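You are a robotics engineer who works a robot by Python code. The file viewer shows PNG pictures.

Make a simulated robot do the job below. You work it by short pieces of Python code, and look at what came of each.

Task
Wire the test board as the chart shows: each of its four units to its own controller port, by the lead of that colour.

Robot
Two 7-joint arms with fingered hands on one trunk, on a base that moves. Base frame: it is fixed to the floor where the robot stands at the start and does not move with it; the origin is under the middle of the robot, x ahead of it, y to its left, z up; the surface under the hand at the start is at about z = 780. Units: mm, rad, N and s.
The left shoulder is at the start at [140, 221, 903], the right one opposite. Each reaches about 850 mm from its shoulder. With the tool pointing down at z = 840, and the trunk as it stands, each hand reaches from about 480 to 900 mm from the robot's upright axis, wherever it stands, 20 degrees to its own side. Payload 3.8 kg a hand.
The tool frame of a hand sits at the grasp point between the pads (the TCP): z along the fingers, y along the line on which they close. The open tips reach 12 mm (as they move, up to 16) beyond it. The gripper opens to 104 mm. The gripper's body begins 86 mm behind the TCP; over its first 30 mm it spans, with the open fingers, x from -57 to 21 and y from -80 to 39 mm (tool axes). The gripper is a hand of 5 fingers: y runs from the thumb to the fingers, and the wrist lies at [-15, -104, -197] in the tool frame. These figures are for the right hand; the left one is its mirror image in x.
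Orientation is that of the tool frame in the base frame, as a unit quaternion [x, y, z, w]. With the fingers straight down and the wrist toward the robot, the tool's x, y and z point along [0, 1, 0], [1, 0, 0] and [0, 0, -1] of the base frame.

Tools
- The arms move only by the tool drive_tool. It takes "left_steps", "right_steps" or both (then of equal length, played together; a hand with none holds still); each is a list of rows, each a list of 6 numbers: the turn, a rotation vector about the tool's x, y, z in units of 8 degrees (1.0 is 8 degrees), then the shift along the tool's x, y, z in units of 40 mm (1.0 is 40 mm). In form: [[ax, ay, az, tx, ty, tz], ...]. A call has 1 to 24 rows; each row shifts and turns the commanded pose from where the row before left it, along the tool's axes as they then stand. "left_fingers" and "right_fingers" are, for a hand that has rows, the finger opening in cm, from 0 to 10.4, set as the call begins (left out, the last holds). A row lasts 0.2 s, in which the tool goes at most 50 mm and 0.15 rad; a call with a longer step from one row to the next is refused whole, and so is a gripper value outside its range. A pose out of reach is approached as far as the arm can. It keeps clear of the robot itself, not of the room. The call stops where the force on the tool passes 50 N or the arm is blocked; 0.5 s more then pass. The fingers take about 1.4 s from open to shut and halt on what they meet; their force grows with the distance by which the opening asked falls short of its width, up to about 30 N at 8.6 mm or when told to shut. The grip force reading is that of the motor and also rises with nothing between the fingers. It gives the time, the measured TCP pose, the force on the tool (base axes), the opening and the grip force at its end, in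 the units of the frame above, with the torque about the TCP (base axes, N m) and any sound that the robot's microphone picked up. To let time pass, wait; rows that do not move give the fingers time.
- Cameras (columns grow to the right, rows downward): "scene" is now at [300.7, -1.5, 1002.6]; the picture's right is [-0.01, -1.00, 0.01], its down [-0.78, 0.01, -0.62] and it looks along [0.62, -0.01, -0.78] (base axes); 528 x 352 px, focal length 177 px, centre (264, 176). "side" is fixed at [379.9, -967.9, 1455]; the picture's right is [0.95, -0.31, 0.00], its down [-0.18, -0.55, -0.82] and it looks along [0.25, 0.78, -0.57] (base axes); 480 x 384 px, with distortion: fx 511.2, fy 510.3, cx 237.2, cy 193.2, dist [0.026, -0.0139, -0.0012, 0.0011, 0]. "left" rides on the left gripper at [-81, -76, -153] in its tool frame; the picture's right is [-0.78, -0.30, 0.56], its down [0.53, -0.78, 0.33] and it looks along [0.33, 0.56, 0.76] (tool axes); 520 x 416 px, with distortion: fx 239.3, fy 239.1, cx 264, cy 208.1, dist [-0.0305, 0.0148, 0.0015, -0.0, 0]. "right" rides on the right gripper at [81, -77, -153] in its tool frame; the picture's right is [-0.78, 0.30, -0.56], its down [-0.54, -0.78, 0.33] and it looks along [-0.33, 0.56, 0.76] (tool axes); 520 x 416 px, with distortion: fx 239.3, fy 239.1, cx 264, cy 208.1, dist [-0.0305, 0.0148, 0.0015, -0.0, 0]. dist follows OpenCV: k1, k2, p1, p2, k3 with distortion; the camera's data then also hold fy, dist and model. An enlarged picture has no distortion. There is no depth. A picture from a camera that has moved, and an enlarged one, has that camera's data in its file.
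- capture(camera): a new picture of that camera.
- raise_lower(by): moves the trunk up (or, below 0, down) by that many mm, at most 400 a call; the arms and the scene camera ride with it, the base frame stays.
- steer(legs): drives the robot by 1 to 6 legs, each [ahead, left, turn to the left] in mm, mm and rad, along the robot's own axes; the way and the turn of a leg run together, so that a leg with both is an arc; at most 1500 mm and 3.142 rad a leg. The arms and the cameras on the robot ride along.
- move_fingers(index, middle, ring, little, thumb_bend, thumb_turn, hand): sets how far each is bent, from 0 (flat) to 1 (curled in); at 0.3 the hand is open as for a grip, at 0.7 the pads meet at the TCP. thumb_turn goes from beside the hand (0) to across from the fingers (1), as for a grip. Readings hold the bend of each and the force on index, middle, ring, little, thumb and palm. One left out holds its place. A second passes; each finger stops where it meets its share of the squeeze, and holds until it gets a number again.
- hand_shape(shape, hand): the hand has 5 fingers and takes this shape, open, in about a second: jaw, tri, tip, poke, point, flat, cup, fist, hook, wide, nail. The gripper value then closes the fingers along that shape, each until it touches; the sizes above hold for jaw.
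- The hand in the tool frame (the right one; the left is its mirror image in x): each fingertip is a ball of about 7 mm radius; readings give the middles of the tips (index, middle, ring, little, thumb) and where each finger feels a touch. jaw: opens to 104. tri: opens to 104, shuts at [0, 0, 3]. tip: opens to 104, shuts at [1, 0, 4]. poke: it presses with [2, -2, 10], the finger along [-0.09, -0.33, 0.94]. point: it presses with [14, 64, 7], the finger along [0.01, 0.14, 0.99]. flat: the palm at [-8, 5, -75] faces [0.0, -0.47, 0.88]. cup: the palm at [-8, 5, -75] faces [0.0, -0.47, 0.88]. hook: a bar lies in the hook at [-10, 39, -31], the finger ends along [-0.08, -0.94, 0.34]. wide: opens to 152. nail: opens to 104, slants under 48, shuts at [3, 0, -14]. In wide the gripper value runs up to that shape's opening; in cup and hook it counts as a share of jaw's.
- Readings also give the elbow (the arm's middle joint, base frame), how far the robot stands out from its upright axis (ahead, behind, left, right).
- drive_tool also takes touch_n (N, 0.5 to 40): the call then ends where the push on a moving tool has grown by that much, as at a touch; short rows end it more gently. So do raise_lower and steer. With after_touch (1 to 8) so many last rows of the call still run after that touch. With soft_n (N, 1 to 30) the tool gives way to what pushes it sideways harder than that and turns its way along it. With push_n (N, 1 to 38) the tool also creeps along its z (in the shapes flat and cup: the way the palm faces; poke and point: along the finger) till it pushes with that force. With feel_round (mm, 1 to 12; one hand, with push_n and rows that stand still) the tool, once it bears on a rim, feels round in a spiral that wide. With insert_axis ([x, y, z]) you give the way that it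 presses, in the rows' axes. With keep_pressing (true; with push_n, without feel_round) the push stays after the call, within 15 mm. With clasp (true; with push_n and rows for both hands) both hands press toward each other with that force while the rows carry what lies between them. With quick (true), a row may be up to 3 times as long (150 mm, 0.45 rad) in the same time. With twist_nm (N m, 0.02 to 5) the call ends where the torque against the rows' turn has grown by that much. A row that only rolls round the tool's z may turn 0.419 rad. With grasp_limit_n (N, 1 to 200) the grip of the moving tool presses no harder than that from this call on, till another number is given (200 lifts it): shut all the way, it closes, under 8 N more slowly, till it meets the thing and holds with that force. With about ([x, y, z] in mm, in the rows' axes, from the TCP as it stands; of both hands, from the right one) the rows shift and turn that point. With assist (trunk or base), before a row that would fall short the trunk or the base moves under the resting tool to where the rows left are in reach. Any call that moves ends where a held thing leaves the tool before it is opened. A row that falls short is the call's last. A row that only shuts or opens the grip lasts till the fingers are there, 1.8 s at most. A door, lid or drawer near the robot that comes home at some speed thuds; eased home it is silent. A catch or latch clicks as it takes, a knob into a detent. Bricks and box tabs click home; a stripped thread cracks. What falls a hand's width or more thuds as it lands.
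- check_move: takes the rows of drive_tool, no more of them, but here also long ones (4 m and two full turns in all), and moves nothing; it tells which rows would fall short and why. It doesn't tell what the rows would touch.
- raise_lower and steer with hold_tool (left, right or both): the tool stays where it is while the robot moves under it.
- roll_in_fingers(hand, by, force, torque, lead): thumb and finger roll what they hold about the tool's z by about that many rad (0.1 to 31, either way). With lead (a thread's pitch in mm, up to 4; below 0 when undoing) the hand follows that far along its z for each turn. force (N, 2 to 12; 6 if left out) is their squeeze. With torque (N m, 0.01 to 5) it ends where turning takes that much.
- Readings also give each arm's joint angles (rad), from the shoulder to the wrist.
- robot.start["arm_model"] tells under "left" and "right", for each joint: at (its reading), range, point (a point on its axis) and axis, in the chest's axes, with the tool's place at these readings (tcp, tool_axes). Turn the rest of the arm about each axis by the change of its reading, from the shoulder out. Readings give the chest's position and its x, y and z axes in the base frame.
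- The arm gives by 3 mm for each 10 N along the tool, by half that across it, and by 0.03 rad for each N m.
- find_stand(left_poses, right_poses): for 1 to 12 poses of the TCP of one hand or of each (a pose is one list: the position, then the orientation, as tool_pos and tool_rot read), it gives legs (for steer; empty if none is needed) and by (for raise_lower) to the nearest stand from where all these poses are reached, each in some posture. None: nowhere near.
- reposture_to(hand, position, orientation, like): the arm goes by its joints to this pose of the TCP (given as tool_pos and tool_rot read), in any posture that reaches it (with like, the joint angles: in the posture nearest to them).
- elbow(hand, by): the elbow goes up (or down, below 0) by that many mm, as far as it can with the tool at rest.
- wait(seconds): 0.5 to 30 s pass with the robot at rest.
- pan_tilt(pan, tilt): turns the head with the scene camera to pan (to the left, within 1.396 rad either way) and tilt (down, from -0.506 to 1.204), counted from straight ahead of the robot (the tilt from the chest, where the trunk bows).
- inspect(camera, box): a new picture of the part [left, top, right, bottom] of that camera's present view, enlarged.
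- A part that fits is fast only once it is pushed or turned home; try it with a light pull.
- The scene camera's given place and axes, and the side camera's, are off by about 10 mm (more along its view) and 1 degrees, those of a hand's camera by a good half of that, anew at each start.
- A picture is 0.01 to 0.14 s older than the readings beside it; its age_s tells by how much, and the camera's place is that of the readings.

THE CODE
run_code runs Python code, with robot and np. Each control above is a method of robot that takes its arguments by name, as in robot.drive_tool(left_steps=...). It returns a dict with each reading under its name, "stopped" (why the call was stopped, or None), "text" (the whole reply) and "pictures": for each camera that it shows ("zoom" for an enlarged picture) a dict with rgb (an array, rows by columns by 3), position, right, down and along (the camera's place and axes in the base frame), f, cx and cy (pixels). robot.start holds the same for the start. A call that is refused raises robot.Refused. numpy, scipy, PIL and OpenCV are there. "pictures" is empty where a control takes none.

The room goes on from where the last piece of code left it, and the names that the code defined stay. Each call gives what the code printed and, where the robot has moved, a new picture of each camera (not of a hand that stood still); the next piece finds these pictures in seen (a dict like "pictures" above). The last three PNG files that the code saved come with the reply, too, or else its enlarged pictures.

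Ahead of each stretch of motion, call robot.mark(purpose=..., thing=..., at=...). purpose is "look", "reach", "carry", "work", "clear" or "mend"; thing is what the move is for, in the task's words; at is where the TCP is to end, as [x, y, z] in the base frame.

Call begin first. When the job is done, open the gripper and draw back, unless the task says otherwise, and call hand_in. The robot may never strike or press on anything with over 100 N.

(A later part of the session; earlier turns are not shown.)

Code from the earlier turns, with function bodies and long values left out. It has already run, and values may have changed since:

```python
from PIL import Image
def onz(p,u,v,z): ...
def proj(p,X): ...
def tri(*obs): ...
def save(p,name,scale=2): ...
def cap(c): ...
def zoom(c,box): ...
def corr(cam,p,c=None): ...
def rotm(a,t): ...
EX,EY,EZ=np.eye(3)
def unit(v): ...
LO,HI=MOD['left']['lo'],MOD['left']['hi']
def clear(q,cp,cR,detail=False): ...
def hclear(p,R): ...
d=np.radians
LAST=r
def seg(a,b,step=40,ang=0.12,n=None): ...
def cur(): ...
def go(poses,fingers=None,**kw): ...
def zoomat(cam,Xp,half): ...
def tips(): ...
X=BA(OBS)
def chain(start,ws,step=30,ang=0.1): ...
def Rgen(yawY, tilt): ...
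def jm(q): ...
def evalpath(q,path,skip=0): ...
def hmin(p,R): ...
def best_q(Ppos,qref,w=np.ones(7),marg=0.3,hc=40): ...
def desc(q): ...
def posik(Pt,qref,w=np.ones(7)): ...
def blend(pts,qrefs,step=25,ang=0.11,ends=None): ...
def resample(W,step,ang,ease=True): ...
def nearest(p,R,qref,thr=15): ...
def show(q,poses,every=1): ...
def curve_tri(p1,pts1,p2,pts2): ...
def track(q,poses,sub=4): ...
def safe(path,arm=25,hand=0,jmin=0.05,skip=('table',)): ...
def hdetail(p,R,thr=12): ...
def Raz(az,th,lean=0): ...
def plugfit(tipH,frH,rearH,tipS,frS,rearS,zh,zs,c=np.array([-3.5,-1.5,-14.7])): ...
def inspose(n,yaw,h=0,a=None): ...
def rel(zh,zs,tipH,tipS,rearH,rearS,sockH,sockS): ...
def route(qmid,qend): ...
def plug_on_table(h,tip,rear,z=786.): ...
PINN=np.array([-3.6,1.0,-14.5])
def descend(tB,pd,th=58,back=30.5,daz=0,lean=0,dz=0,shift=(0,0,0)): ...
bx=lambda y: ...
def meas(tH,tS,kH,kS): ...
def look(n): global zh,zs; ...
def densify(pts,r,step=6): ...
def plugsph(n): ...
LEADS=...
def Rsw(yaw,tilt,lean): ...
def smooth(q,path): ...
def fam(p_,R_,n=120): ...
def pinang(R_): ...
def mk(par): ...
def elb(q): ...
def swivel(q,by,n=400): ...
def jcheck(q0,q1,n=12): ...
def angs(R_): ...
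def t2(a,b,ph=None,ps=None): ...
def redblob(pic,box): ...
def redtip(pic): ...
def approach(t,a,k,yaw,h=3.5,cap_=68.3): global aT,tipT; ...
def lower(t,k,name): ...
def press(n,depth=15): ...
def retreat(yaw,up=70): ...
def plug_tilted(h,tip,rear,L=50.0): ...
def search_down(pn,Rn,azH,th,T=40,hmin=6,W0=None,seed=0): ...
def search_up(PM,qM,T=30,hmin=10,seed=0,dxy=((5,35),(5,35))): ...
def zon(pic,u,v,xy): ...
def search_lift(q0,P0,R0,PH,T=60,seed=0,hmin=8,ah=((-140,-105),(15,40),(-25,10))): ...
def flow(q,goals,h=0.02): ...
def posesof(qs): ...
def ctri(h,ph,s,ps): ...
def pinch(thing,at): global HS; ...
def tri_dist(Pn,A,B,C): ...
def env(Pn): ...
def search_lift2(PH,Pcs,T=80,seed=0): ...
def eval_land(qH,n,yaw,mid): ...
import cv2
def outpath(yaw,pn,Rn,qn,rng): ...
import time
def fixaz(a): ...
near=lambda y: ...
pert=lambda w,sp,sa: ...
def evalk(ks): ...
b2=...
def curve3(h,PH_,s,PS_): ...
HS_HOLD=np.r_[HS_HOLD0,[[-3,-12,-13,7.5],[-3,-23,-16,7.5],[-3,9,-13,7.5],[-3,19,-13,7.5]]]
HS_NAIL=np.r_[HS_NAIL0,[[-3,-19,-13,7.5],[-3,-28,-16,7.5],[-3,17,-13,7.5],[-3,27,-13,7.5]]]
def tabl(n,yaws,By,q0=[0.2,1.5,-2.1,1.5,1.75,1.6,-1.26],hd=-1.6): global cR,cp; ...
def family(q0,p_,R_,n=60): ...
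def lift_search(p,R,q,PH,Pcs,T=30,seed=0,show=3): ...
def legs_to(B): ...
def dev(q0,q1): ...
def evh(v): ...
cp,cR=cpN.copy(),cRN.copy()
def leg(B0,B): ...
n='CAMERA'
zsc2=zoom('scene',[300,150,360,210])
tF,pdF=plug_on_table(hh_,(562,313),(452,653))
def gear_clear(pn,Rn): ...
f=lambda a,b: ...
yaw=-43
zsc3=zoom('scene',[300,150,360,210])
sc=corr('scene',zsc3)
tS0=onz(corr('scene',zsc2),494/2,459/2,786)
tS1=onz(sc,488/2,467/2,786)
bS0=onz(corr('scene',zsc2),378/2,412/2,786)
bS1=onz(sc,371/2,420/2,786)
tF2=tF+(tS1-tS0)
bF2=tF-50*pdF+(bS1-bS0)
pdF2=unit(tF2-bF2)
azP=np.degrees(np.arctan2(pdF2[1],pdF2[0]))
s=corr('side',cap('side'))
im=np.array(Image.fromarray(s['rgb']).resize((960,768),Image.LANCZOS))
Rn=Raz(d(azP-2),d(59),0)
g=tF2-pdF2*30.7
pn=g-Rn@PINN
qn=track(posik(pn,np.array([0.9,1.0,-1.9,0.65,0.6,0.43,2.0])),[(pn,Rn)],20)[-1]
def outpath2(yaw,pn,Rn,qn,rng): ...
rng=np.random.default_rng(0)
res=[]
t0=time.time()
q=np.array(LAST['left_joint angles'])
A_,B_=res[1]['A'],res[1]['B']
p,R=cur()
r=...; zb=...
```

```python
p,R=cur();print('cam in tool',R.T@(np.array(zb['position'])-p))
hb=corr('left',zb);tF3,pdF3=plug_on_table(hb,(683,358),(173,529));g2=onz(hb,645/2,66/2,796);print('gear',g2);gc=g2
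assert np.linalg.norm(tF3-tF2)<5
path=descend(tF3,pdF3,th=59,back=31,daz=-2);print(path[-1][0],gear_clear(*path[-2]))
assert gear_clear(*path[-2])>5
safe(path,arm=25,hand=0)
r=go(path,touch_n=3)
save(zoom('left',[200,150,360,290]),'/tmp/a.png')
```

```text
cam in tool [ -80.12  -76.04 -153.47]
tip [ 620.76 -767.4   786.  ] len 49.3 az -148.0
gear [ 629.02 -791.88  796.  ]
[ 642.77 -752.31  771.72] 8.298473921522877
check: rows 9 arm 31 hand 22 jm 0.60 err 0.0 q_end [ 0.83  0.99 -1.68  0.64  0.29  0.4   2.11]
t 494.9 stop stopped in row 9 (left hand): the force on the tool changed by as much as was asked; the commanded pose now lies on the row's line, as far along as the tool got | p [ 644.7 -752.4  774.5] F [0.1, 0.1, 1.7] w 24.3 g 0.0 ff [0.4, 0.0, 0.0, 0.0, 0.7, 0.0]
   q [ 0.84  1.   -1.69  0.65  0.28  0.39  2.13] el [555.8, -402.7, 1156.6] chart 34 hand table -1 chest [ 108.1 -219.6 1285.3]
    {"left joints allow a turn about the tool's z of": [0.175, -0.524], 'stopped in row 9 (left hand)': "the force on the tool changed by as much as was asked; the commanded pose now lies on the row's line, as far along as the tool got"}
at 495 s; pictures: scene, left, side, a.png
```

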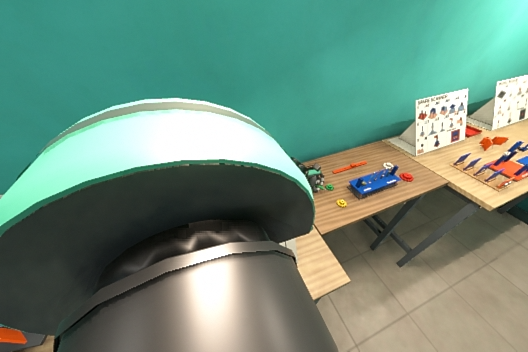

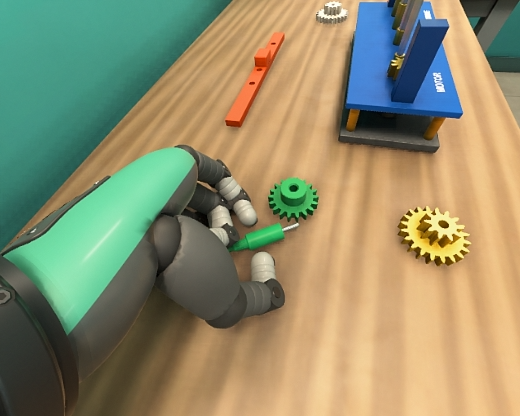

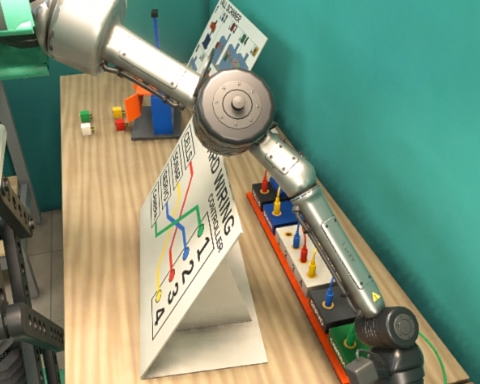

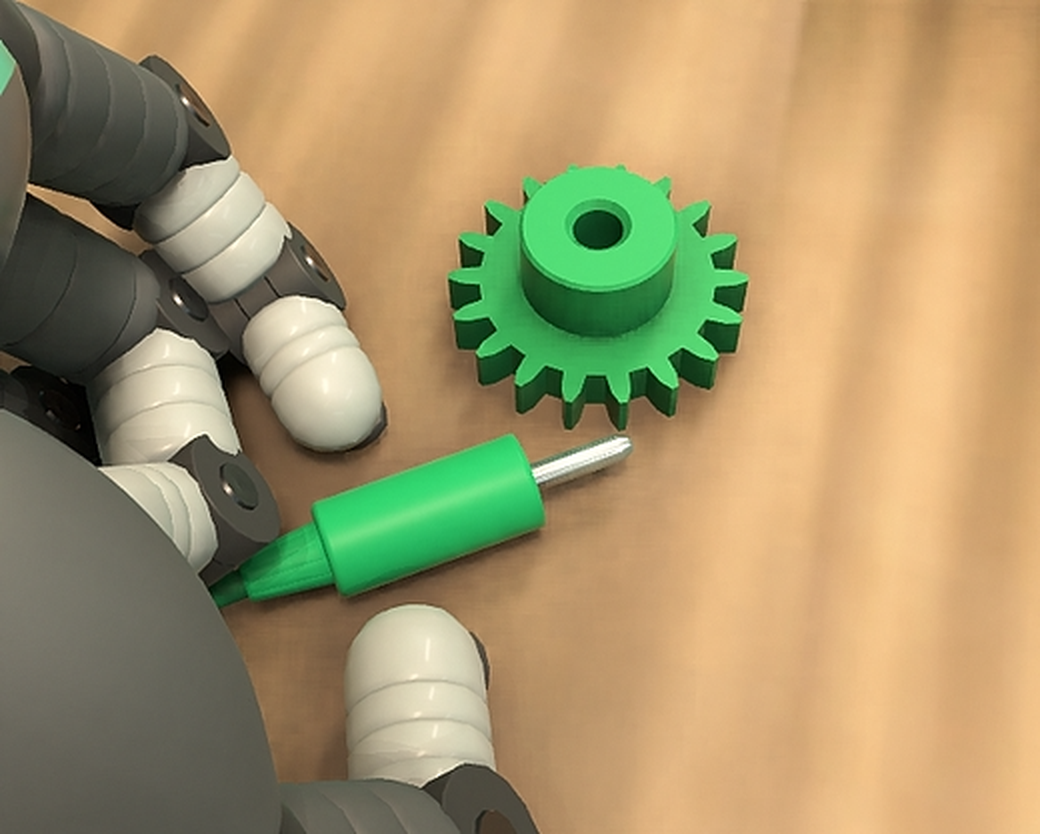

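```python
pinch("green lead's second plug to port 1",[float(v) for v in inspose('p1',-38,25)[0]])
```

```text
t 497.2 stop None | p [ 644.6 -753.1  774.2] F [0.1, 0.2, 1.3] w 6.8 g 7.8 ff [8.7, 0.1, 0.1, 0.0, 8.1, 0.1]
   q [ 0.84  0.99 -1.69  0.64  0.28  0.4   2.13] el [554.0, -402.0, 1153.8] chart 33 hand table -2 chest [ 108.5 -219.7 1285.5]
    {"left joints allow a turn about the tool's z of": [0.175, -0.524]}
t 498.3 stop None | p [ 644.4 -751.3  798. ] F [0.6, 1.0, 0.3] w 6.8 g 3.9 ff [2.6, 0.0, 0.0, 0.0, 2.7, 0.0]
   q [ 0.9   1.1  -1.73  0.81  0.24  0.34  2.16] el [572.8, -390.4, 1179.3] chart 58 hand table 22 chest [ 108.9 -220.  1285.5]
    {"left joints allow a turn about the tool's z of": [0.349, -0.349]}
at 498 s; pictures: scene, left, side, c.png, a.png
```

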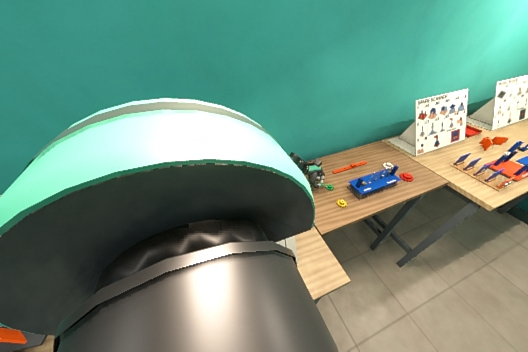

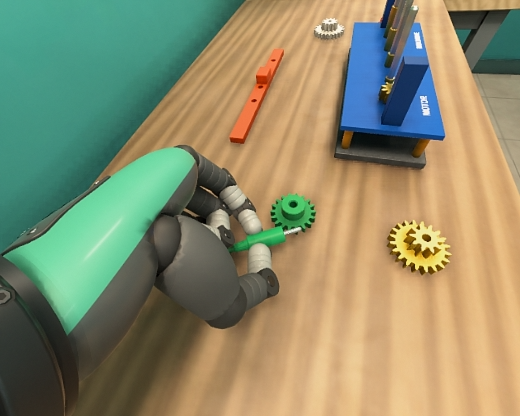

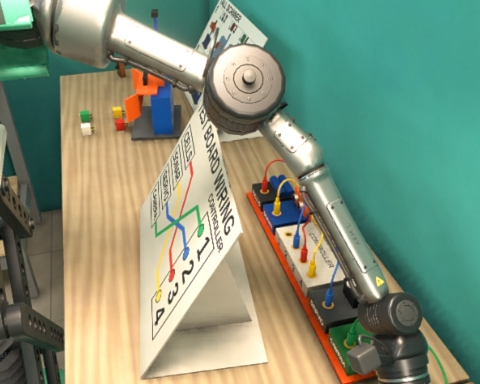

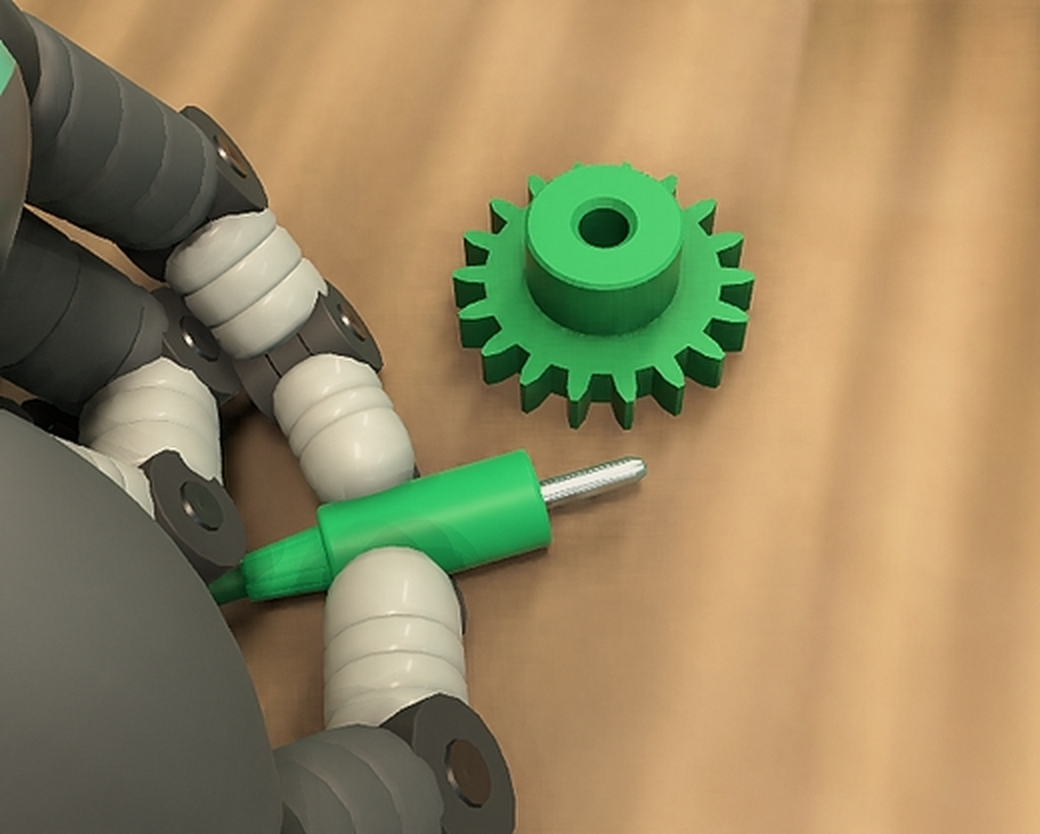

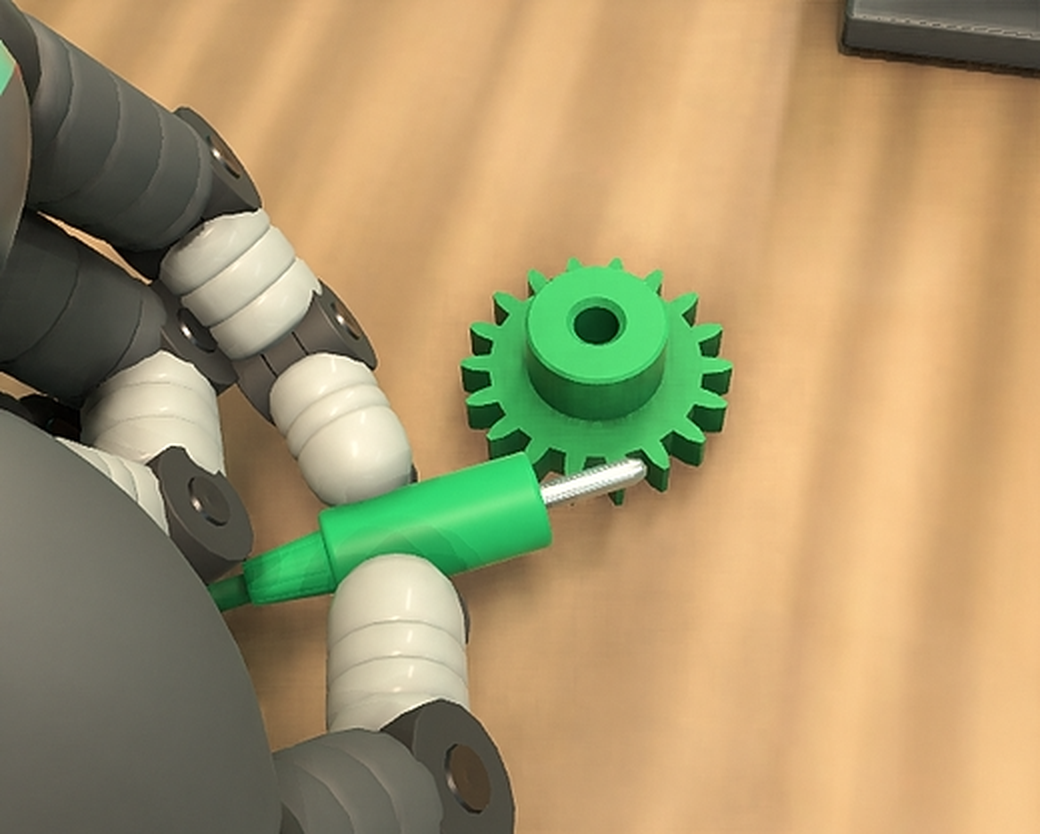

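```python
n='p1';tipT=np.array([-33.,-2,2.5]);aT=unit(np.array([-0.925,0.0,0.38]))
PLUG=np.array([np.r_[tipT-aT*s_,r_] for s_,r_ in((2,2.2),(8,2.2),(17,6.5),(26,6.5),(36,6.5),(46,4))])
HS=HS_CARRY=np.r_[HS_HOLD,PLUG]
LEADS['green']=np.r_[plugsph('CAMERA'),densify([[695,-537,857],[701,-539,872],[722,-545,877],[755,-558,868]],2)]
p,R=cur();q=np.array(LAST['left_joint angles']);yaw=-39
pI,RI=inspose(n,yaw,26);qI=track(posik(pI,np.array([0.2,1.5,-2.2,1.55,1.8,1.8,-1.24])),[(pI,RI)],10)[-1];print(qI,clear(qI,cp,cR),{k_:v for k_,v in hclear(pI,RI).items() if v<30})
for dyaw,dx,hh_ in ((-6,0,55),(-10,0,55),(-10,3,80),(-14,3,80),(-14,8,100),(-20,8,100)):
    p_,R_=inspose(n,yaw+dyaw,hh_);p_=p_+[dx,0,0];qq=track(qI,seg((pI,RI),(p_,R_),10))[-1];print(dyaw,dx,hh_,int(clear(qq,cp,cR)),round(jm(qq),2),{k_:v for k_,v in hclear(p_,R_).items() if v<30})
print([(w[0].round(),angs(w[1])) for w in b2['ks']])
```

```text
[ 0.15  1.52 -2.25  1.57  1.82  1.81 -1.23] 9.269045515165907 {'chart': 21, 'board': 24, 'parts': 27, 'yellow': 16, 'red': 23, 'blue': 17}
-6 0 55 22 0.19 {'chart': 23, 'blue': 20}
-10 0 55 33 0.17 {'blue': 20}
-10 3 80 34 0.18 {'chart': 26, 'blue': 22}
-14 3 80 45 0.16 {'blue': 22}
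-14 8 100 54 0.17 {'blue': 25}
-20 8 100 70 0.14 {'blue': 25}
[(array([ 717., -690.,  876.]), (-162, 47, -30)), (array([ 760., -518.,  965.]), (-211, 42, -41)), (array([ 756., -362.,  941.]), (-217, 30, -14))]
at 498 s; pictures: none, as the robot has not moved
```

```python
pp=lambda dy,h_,dx=0:(inspose(n,yaw+dy,h_)[0]+[dx,0,0],inspose(n,yaw+dy,h_)[1])
tail=[pp(-11,88,3),pp(-5,52,-1),(pI,RI)]
def evalk(ks):
    if ks[1][0][0]<742 or ks[2][0][0]<742 or ks[1][0][2]<950 or ks[2][0][2]<955: return None
    path=resample([(p,R)]+chain((p,R),list(ks)+tail,step=12),26,0.115)
    Hc=[hclear(*w) for w in path[1:]];hl=min(min(h[k_] for k_ in('blue','red','yellow','green')) for h in Hc[:-3])
    hw=min(min(h[k_] for k_ in('wall','chart','gusset')) for h in Hc[:-3]);hp=min(h['parts'] for h in Hc)
    m,qs=smooth(q,path);ca=min(clear(x,cp,cR) for x in qs[:-4:2]);j=min(jm(x) for x in qs);j2=min(min(x[2]-LO[2],HI[1]-x[1]) for x in qs)
    if qs[:,5].min()<0.2: return None
    c=m+0.012*len(path)-min(j,0.15)-0.5*min(j2,0.25)+0.03*(max(0,18-hl)+max(0,26-hw)+max(0,20-hp)+max(0,28-ca))
    return dict(c=round(c,3),m=round(m,2),j=round(j,2),j2=round(j2,2),arm=int(ca),hl=hl,hw=hw,hp=hp,n=len(path),q=qs[-1],path=path,ks=ks)
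ks0=[(np.array([680,-728,880.]),b2['ks'][0][1]),(np.array([752,-545,965.]),b2['ks'][1][1]),(np.array([750,-360,962.]),b2['ks'][2][1])]
b3=evalk(ks0);print(b3 and {k_:v for k_,v in b3.items() if k_ not in('path','ks')});rng=np.random.default_rng(3);t0=time.time()
while time.time()-t0<130:
    base=b3['ks'] if b3 else ks0
    x=evalk([pert(w,np.array([4,10,6]),4) if rng.random()<0.55 else w for w in base])
    if x and (b3 is None or x['c']<b3['c']): b3=x
print({k_:v for k_,v in b3.items() if k_ not in('path','ks')})
for i,(w,x) in enumerate(zip(b3['path'],track(q,b3['path'],3))):
    if i%2==0 or i>len(b3['path'])-8:
        c=clear(x,cp,cR,True);k_=min(c,key=c.get);print(i,w[0].round(),angs(w[1]),k_,int(c[k_]),{k_:v for k_,v in hclear(*w).items() if v<32},x)
```

```text
{'c': np.float64(0.474), 'm': np.float64(0.22), 'j': np.float64(0.14), 'j2': np.float64(0.63), 'arm': 46, 'hl': 13, 'hw': 25, 'hp': 27, 'n': 28, 'q': array([-0.18,  1.53, -1.9 ,  1.57,  1.81,  1.8 , -1.24])}
{'c': np.float64(0.251), 'm': np.float64(0.16), 'j': np.float64(0.18), 'j2': np.float64(0.32), 'arm': 56, 'hl': 19, 'hw': 25, 'hp': 27, 'n': 28, 'q': array([ 0.14,  1.52, -2.24,  1.57,  1.82,  1.81, -1.23])}
0 [ 646. -747.  806.] (-152, 58, -2) chart 60 {'table': 28} [ 0.84  1.14 -1.64  0.84  0.29  0.37  2.05]
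2 [ 651. -729.  838.] (-157, 51, -11) chart 64 {} [ 0.65  1.22 -1.42  0.89  0.48  0.56  1.74]
4 [ 657. -709.  874.] (-162, 43, -21) chart 63 {'green': 25} [ 0.54  1.25 -1.33  0.83  0.6   0.85  1.58]
6 [ 668. -679.  902.] (-168, 41, -30) chart 76 {} [ 0.44  1.31 -1.29  0.85  0.7   1.03  1.41]
8 [ 688. -633.  917.] (-175, 46, -35) wall 86 {} [ 0.31  1.5  -1.3   1.06  0.87  1.05  1.09]
10 [ 707. -587.  932.] (-185, 50, -38) wall 82 {} [ 0.22  1.65 -1.38  1.2   1.04  1.13  0.79]
12 [ 726. -541.  947.] (-195, 51, -39) wall 80 {} [ 0.18  1.75 -1.49  1.3   1.16  1.24  0.51]
14 [ 745. -495.  962.] (-206, 49, -38) wall 79 {} [ 0.16  1.82 -1.61  1.35  1.25  1.37  0.26]
16 [ 749. -449.  970.] (-214, 47, -32) wall 95 {} [ 0.14  1.9  -1.73  1.47  1.31  1.43 -0.04]
18 [ 751. -402.  977.] (-220, 42, -24) wall 114 {} [ 0.13  1.95 -1.85  1.56  1.36  1.5  -0.35]
20 [ 752. -356.  984.] (-224, 35, -16) chart 113 {} [ 0.13  1.95 -1.98  1.61  1.41  1.6  -0.64]
21 [ 749. -334.  980.] (-226, 31, -11) chart 98 {} [ 0.13  1.92 -2.05  1.62  1.44  1.65 -0.79]
22 [ 737. -316.  966.] (-228, 28, -7) chart 77 {} [ 0.13  1.86 -2.11  1.63  1.47  1.71 -0.94]
23 [ 726. -297.  952.] (-229, 25, -3) chart 56 {'blue': 19} [ 0.13  1.79 -2.18  1.62  1.51  1.77 -1.1 ]
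24 [ 716. -281.  936.] (-229, 22, 0) chart 35 {'chart': 25, 'blue': 23} [ 0.13  1.7  -2.24  1.6   1.56  1.83 -1.22]
25 [ 714. -281.  910.] (-225, 22, 0) chart 21 {'chart': 21, 'blue': 20} [ 0.14  1.62 -2.24  1.59  1.67  1.82 -1.24]
26 [ 714. -280.  889.] (-221, 22, 0) chart 14 {'chart': 21, 'yellow': 23, 'red': 27, 'blue': 19} [ 0.14  1.56 -2.24  1.58  1.77  1.81 -1.24]
27 [ 715. -280.  877.] (-219, 22, 0) chart 9 {'chart': 21, 'gusset': 30, 'board': 24, 'parts': 27, 'yellow': 16, 'red': 23, 'blue': 17} [ 0.14  1.52 -2.24  1.57  1.82  1.81 -1.23]
at 498 s; pictures: none, as the robot has not moved
```

```python
path=b3['path'];safe(path[:22],arm=40,hand=15)
r=go(path[:21]+[(0.5*(path[20][0]+path[21][0]),path[21][1])],fingers=0,grasp_limit_n=17)
p,R=cur();zh=zoom('left',[220,180,340,300]);zs=zoomat('side',p+R@np.array([-8,-2,-8.]),30);save(zh,'/tmp/a.png');save(zs,'/tmp/b.png')
save(zoom('side',[240,120,450,384]),'/tmp/c.png')
```

```text
check: rows 22 arm 59 hand 25 jm 0.35 err 0.0 q_end [ 0.13  1.92 -2.05  1.62  1.44  1.65 -0.79]
t 503.3 stop None | p [ 748.9 -346.5  981.4] F [0.3, 0.5, -0.6] w 4.7 g 7.2 ff [6.4, 0.0, 0.0, 0.0, 6.6, 0.0]
   q [ 0.12  1.94 -2.    1.64  1.44  1.61 -0.79] el [609.2, -253.3, 1366.5] chart 100 hand blue 65 chest [ 108.6 -220.3 1286.1]
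    {"left joints allow a turn about the tool's z of": [1.745, -2.967]}
at 503 s; pictures: scene, left, side, a.png, b.png, c.png
```

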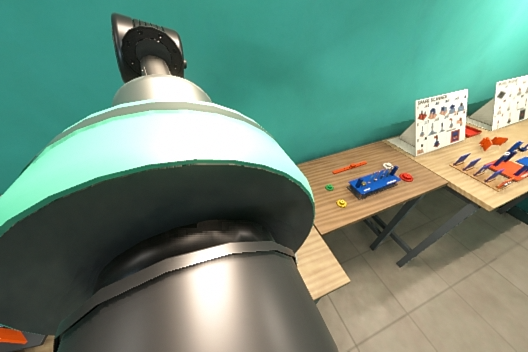

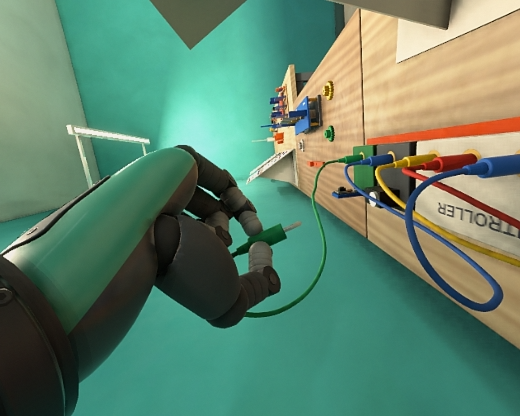

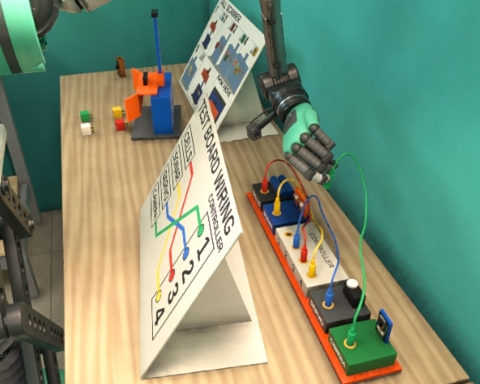

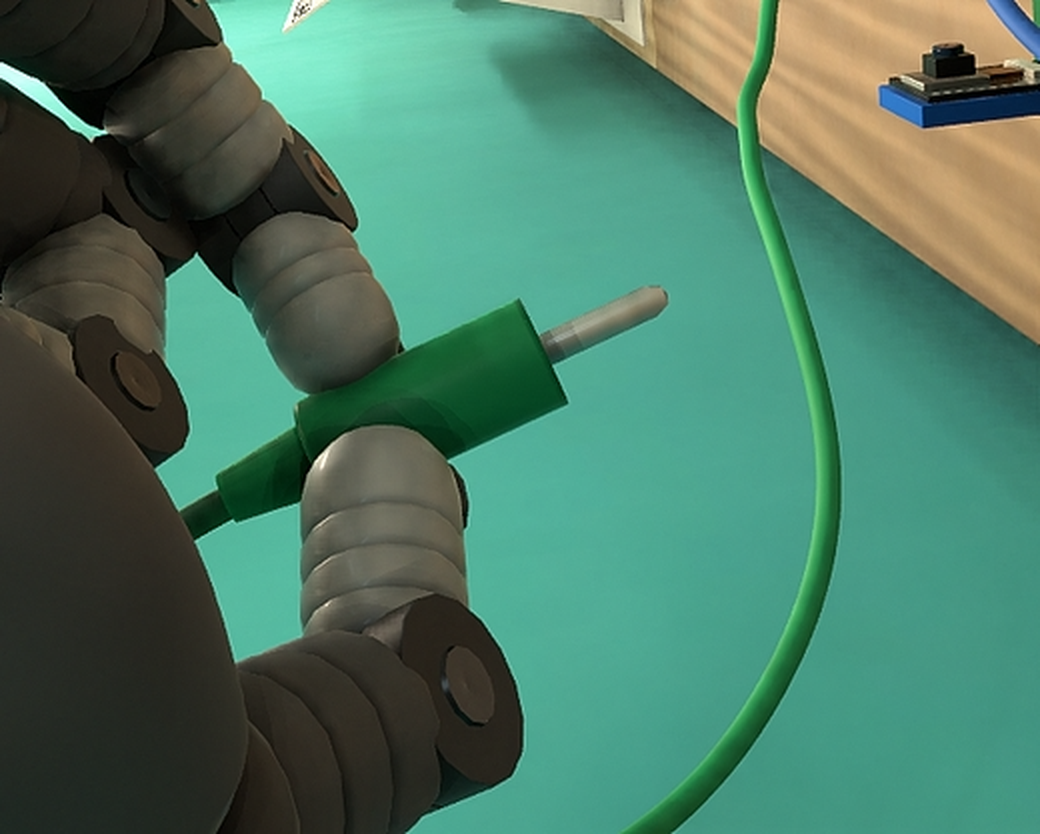

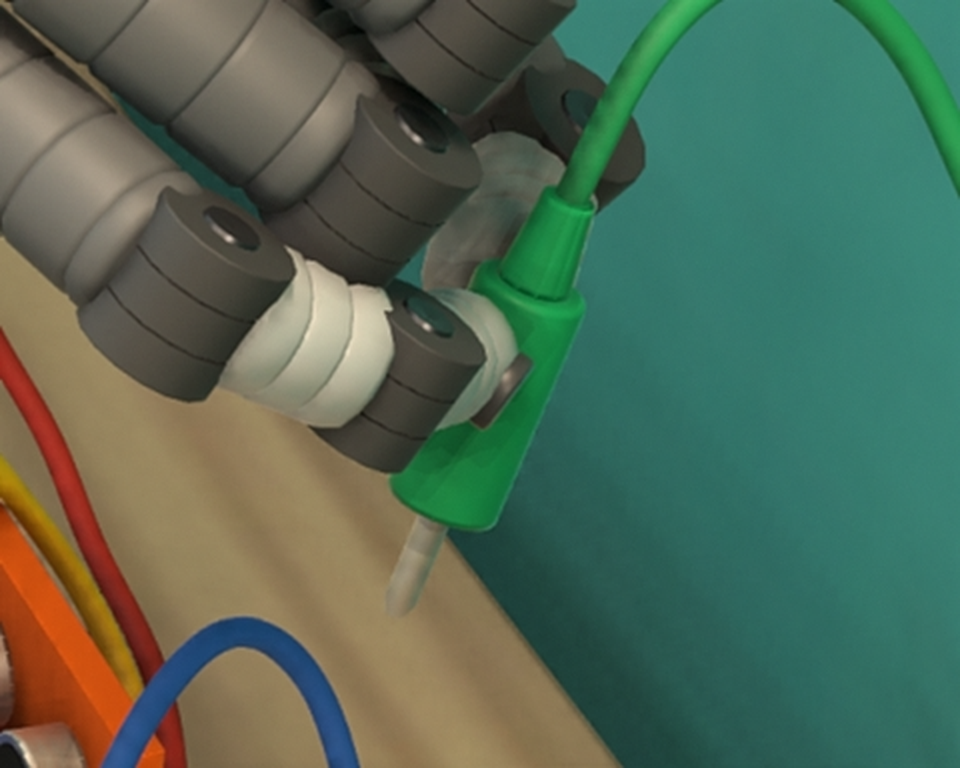

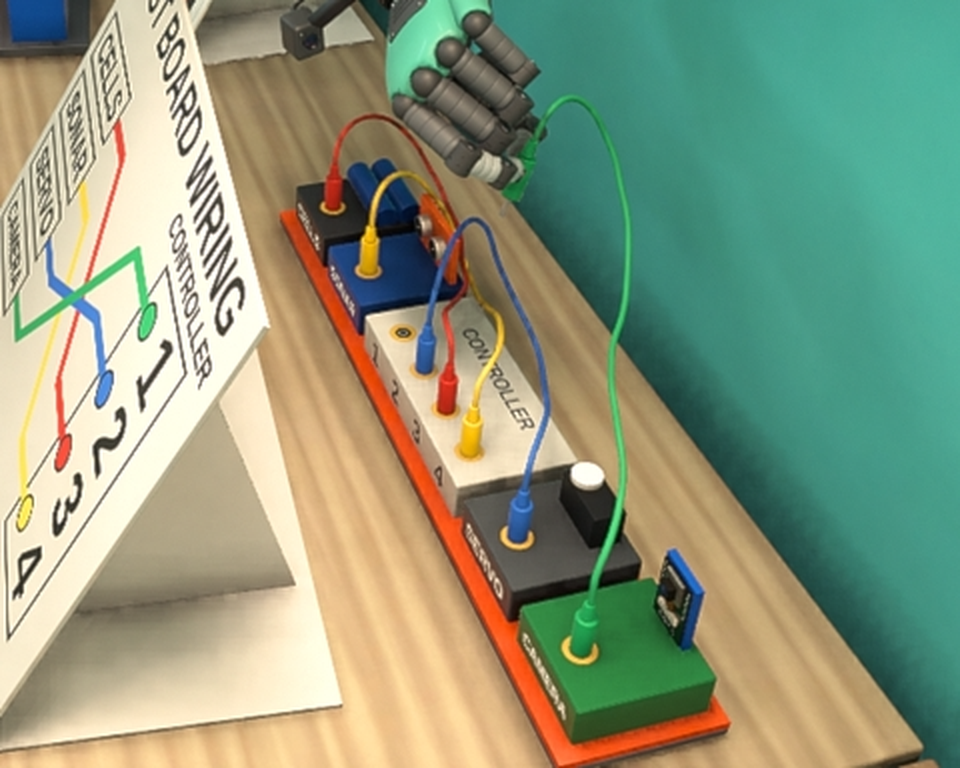

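```python
h=corr('left',zh);s=corr('side',zs);f=lambda a,b:tri((h,a[0]/2-.25,a[1]/2-.25),(s,b[0]/2-.25,b[1]/2-.25))
t,e1=f((668,294),(398,611));b,e2=f((226,498),(570,198));a=unit(t-b);aa=R.T@a;co=R.T@(np.array(zh['position'])-p)
print(R.T@(t-p),e1,e2,np.linalg.norm(t-b),aa,'theta',np.degrees(np.arctan2(-aa[0],aa[2])),'cam',co)
tipT=R.T@(t-p)-(co-[-81,-76.3,-153])*0.7;print(tipT)
HS=HS_HOLD
for cap_ in (65,67.5,69.5):
  a_=np.r_[unit(aa[:2])*np.sin(d(cap_)),np.cos(d(cap_))]
  for yaw in (-36,-38,-40,-42):
    o_=[]
    for h_ in (24,3.5,-15):
        p_,R_=inspose(n,yaw,h_,a_);qq=track(posik(p_,np.array([0.15,1.5,-2.24,1.55,1.8,1.8,-1.24])),[(p_,R_)],10)[-1]
        o_.append((int(clear(qq,cp,cR)),float(round(jm(qq),2)),{k_:v for k_,v in hclear(p_,R_).items() if v<14}))
    print(cap_,yaw,o_)
```

```text
[-33.98  -1.1    2.51] [0.3, 0.3] [0.1, 0.1] 49.799269871946116 [-0.93  0.05  0.36] theta 68.97514557670794 cam [ -81.6   -77.16 -152.96]
[-33.56  -0.5    2.48]
65 -36 [(5, 0.3, {'chart': 11}), (7, 0.29, {'yellow': 10}), (9, 0.28, {'board': 9, 'yellow': 5, 'blue': 11})]
65 -38 [(9, 0.3, {}), (11, 0.28, {'yellow': 8}), (12, 0.28, {'board': 9, 'yellow': 3, 'blue': 12})]
65 -40 [(13, 0.29, {}), (15, 0.28, {'yellow': 7}), (15, 0.27, {'board': 9, 'yellow': 2, 'blue': 13})]
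65 -42 [(18, 0.28, {}), (19, 0.27, {'yellow': 6}), (18, 0.26, {'board': 9, 'parts': 13, 'yellow': 1, 'blue': 13})]
67.5 -36 [(1, 0.25, {'chart': 10}), (6, 0.24, {'yellow': 9}), (5, 0.24, {'gusset': 12, 'board': 9, 'yellow': 4, 'blue': 12})]
67.5 -38 [(5, 0.24, {}), (10, 0.24, {'yellow': 8}), (8, 0.23, {'board': 9, 'yellow': 3, 'blue': 13})]
67.5 -40 [(10, 0.24, {}), (14, 0.23, {'yellow': 6}), (11, 0.22, {'board': 9, 'yellow': 1})]
67.5 -42 [(14, 0.23, {}), (18, 0.22, {'yellow': 5}), (15, 0.21, {'board': 9, 'yellow': 0})]
69.5 -36 [(0, 0.21, {'chart': 10}), (5, 0.2, {'gusset': 13, 'yellow': 9}), (3, 0.2, {'gusset': 9, 'table': 9, 'board': 9, 'yellow': 4})]
69.5 -38 [(3, 0.2, {}), (8, 0.2, {'yellow': 7}), (6, 0.19, {'table': 9, 'board': 9, 'yellow': 3})]
69.5 -40 [(8, 0.2, {}), (11, 0.19, {'yellow': 6}), (9, 0.19, {'table': 9, 'board': 9, 'yellow': 1})]
69.5 -42 [(12, 0.19, {}), (14, 0.18, {'yellow': 4}), (13, 0.18, {'table': 9, 'board': 9, 'yellow': -1})]
at 503 s; pictures: none, as the robot has not moved
```

```python
aT=np.r_[unit(np.array([aa[0],0.04]))*np.sin(d(66.5)),np.cos(d(66.5))];yaw=-41.5
PLUG=np.array([np.r_[tipT-aa*s_,r_] for s_,r_ in((2,2.2),(8,2.2),(17,6.5),(26,6.5),(36,6.5),(46,4))]);HS=HS_CARRY=np.r_[HS_HOLD,PLUG]
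pI,RI=inspose(n,yaw,24);q=np.array(LAST['left_joint angles'])
pa=resample([(p,R)]+chain((p,R),[pp(-8,92,3),pp(-3,54,-1),(pI,RI)],step=8),20,0.09)
for w,x in zip(pa,track(q,pa,3)): print(w[0].round(),int(clear(x,cp,cR)),{k_:v for k_,v in hclear(*w).items() if v<25})
safe(pa,arm=12,hand=12)
r=go(pa)
zh=zoom('left',[220,180,340,300]);zs=zoomat('side',X[n]+[0,0,25],40);save(zh,'/tmp/a.png');save(zs,'/tmp/b.png');save(zoom('side',[180,60,300,200]),'/tmp/c.png')
```

```text
[ 745. -339.  977.] 94 {}
[ 739. -327.  970.] 83 {}
[ 731. -311.  961.] 68 {}
[ 724. -295.  951.] 53 {'blue': 20}
[ 717. -282.  940.] 38 {'chart': 20, 'blue': 24}
[ 715. -281.  920.] 25 {'chart': 16, 'blue': 19}
[ 714. -281.  901.] 18 {'chart': 18, 'blue': 19}
[ 715. -281.  885.] 17 {'chart': 22, 'yellow': 21, 'blue': 18}
[ 716. -281.  876.] 14 {'board': 22, 'yellow': 15, 'red': 22, 'blue': 17}
check: rows 9 arm 15 hand 15 jm 0.24 err 0.0 q_end [ 0.13  1.55 -2.22  1.56  1.77  1.76 -1.25]
t 505.6 stop None | p [ 716.3 -281.1  873.5] F [-0.1, 1.0, -0.2] w 5.0 g 7.7 ff [7.2, 0.0, 0.0, 0.0, 6.9, 0.1]
   q [ 0.12  1.54 -2.2   1.55  1.78  1.76 -1.25] el [619.6, -259.4, 1251.2] chart 14 hand yellow 14 chest [ 108.5 -220.3 1286.1]
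    {"left joints allow a turn about the tool's z of": [1.571, -0.349]}
at 506 s; pictures: scene, left, side, a.png, b.png, c.png
```

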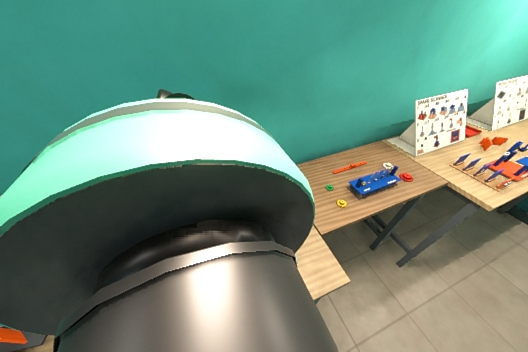

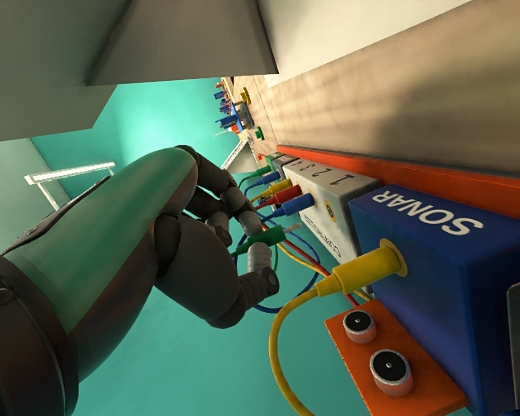

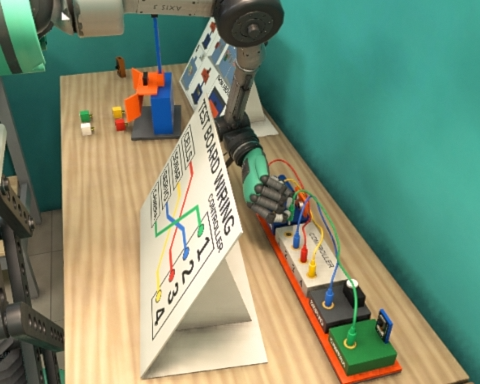

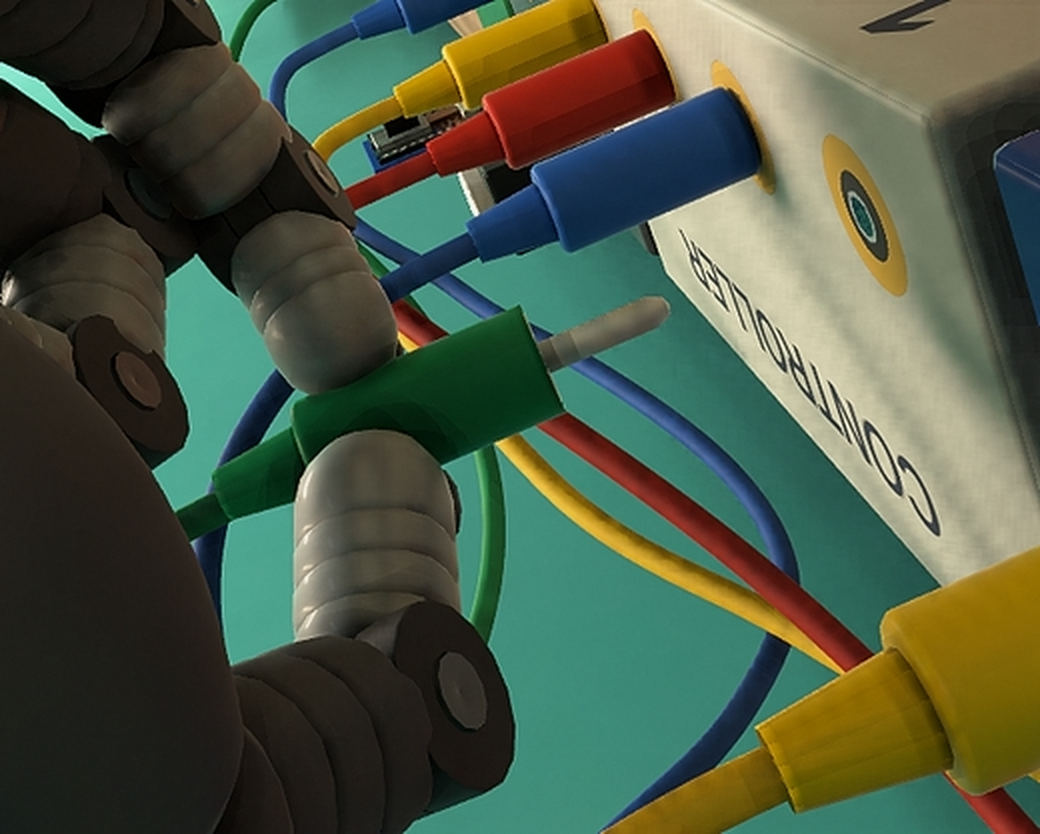

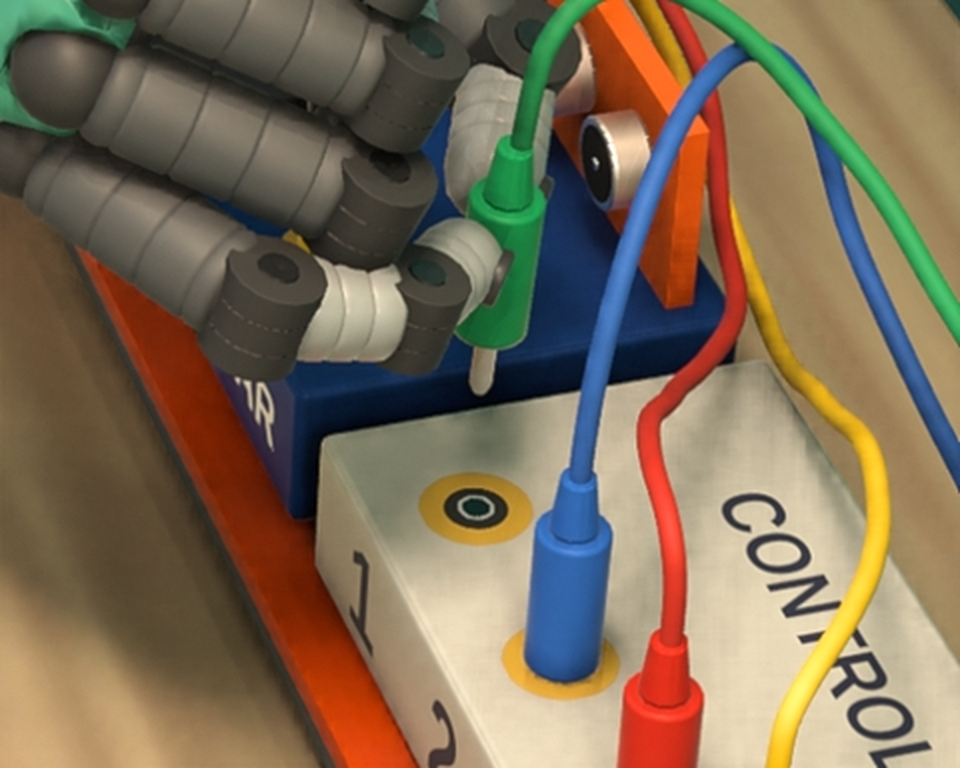

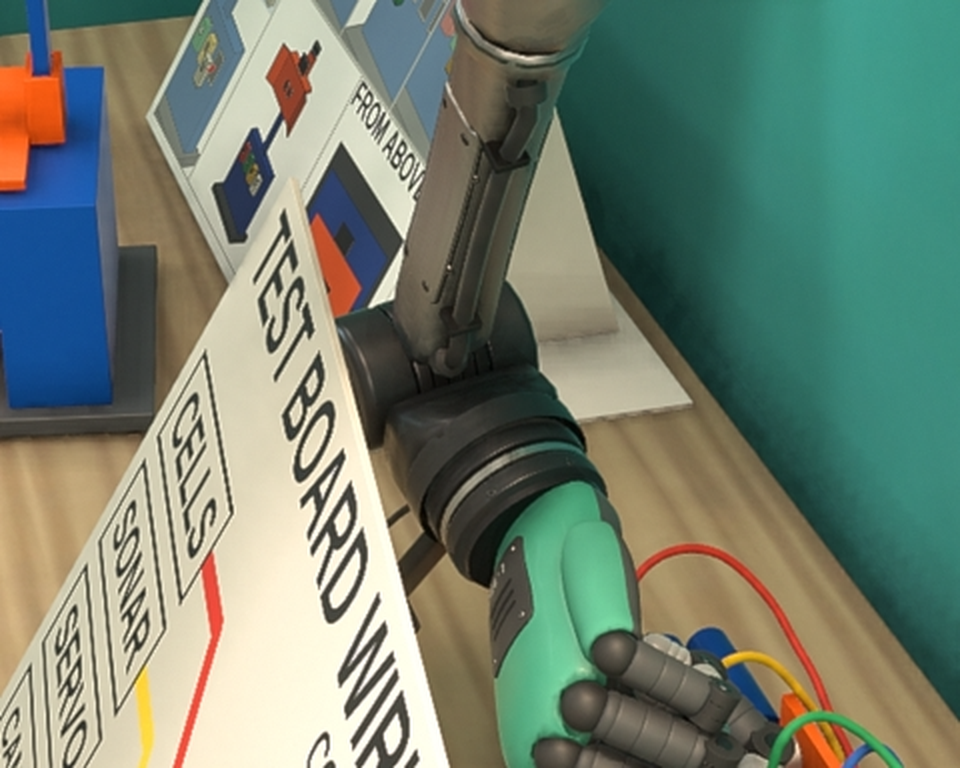

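```python
t,a,k=rel(zh,zs,(670,307),(480,393),(222,494),(517,147),(864,216),(476,508))
HS=HS_HOLD;yaw=-38.5;r=go(approach(t,a,k,yaw,cap_=67.5));look(n)
save(zoom('left',[200,230,400,390]),'/tmp/c.png')
```

```text
tip [ 709.59 -269.66  841.41] [0.7, 0.7] sock [ 709.48 -271.49  819.29] [0.7, 0.7] rear [0.2, 0.2] len 49.7
tip-sock [ 0.11  1.83 22.12] axis [-0.03  0.06 -1.  ] tilt 4.0 aT [-0.94  0.01  0.34] theta 69.8 tipT [-34.57  -2.86   1.48]
deep {'gusset': 20, 'table': 11, 'board': 8, 'parts': 15, 'yellow': 1, 'red': 24, 'blue': 12}
arm 10 [ 0.09  1.38 -2.2   1.42  1.92  1.8  -1.21]
t 506.6 stop None | p [ 718.2 -280.7  855.5] F [0.6, -0.9, 0.4] w 4.9 g 8.1 ff [7.1, 0.0, 0.0, 0.0, 6.8, 0.1]
   q [ 0.1   1.45 -2.2   1.5   1.88  1.8  -1.23] el [616.0, -262.0, 1225.1] chart 12 hand yellow 4 chest [ 108.5 -220.2 1286.1]
    {"left joints allow a turn about the tool's z of": [1.571, -0.349]}
at 507 s; pictures: scene, left, side, a.png, b.png, c.png
```

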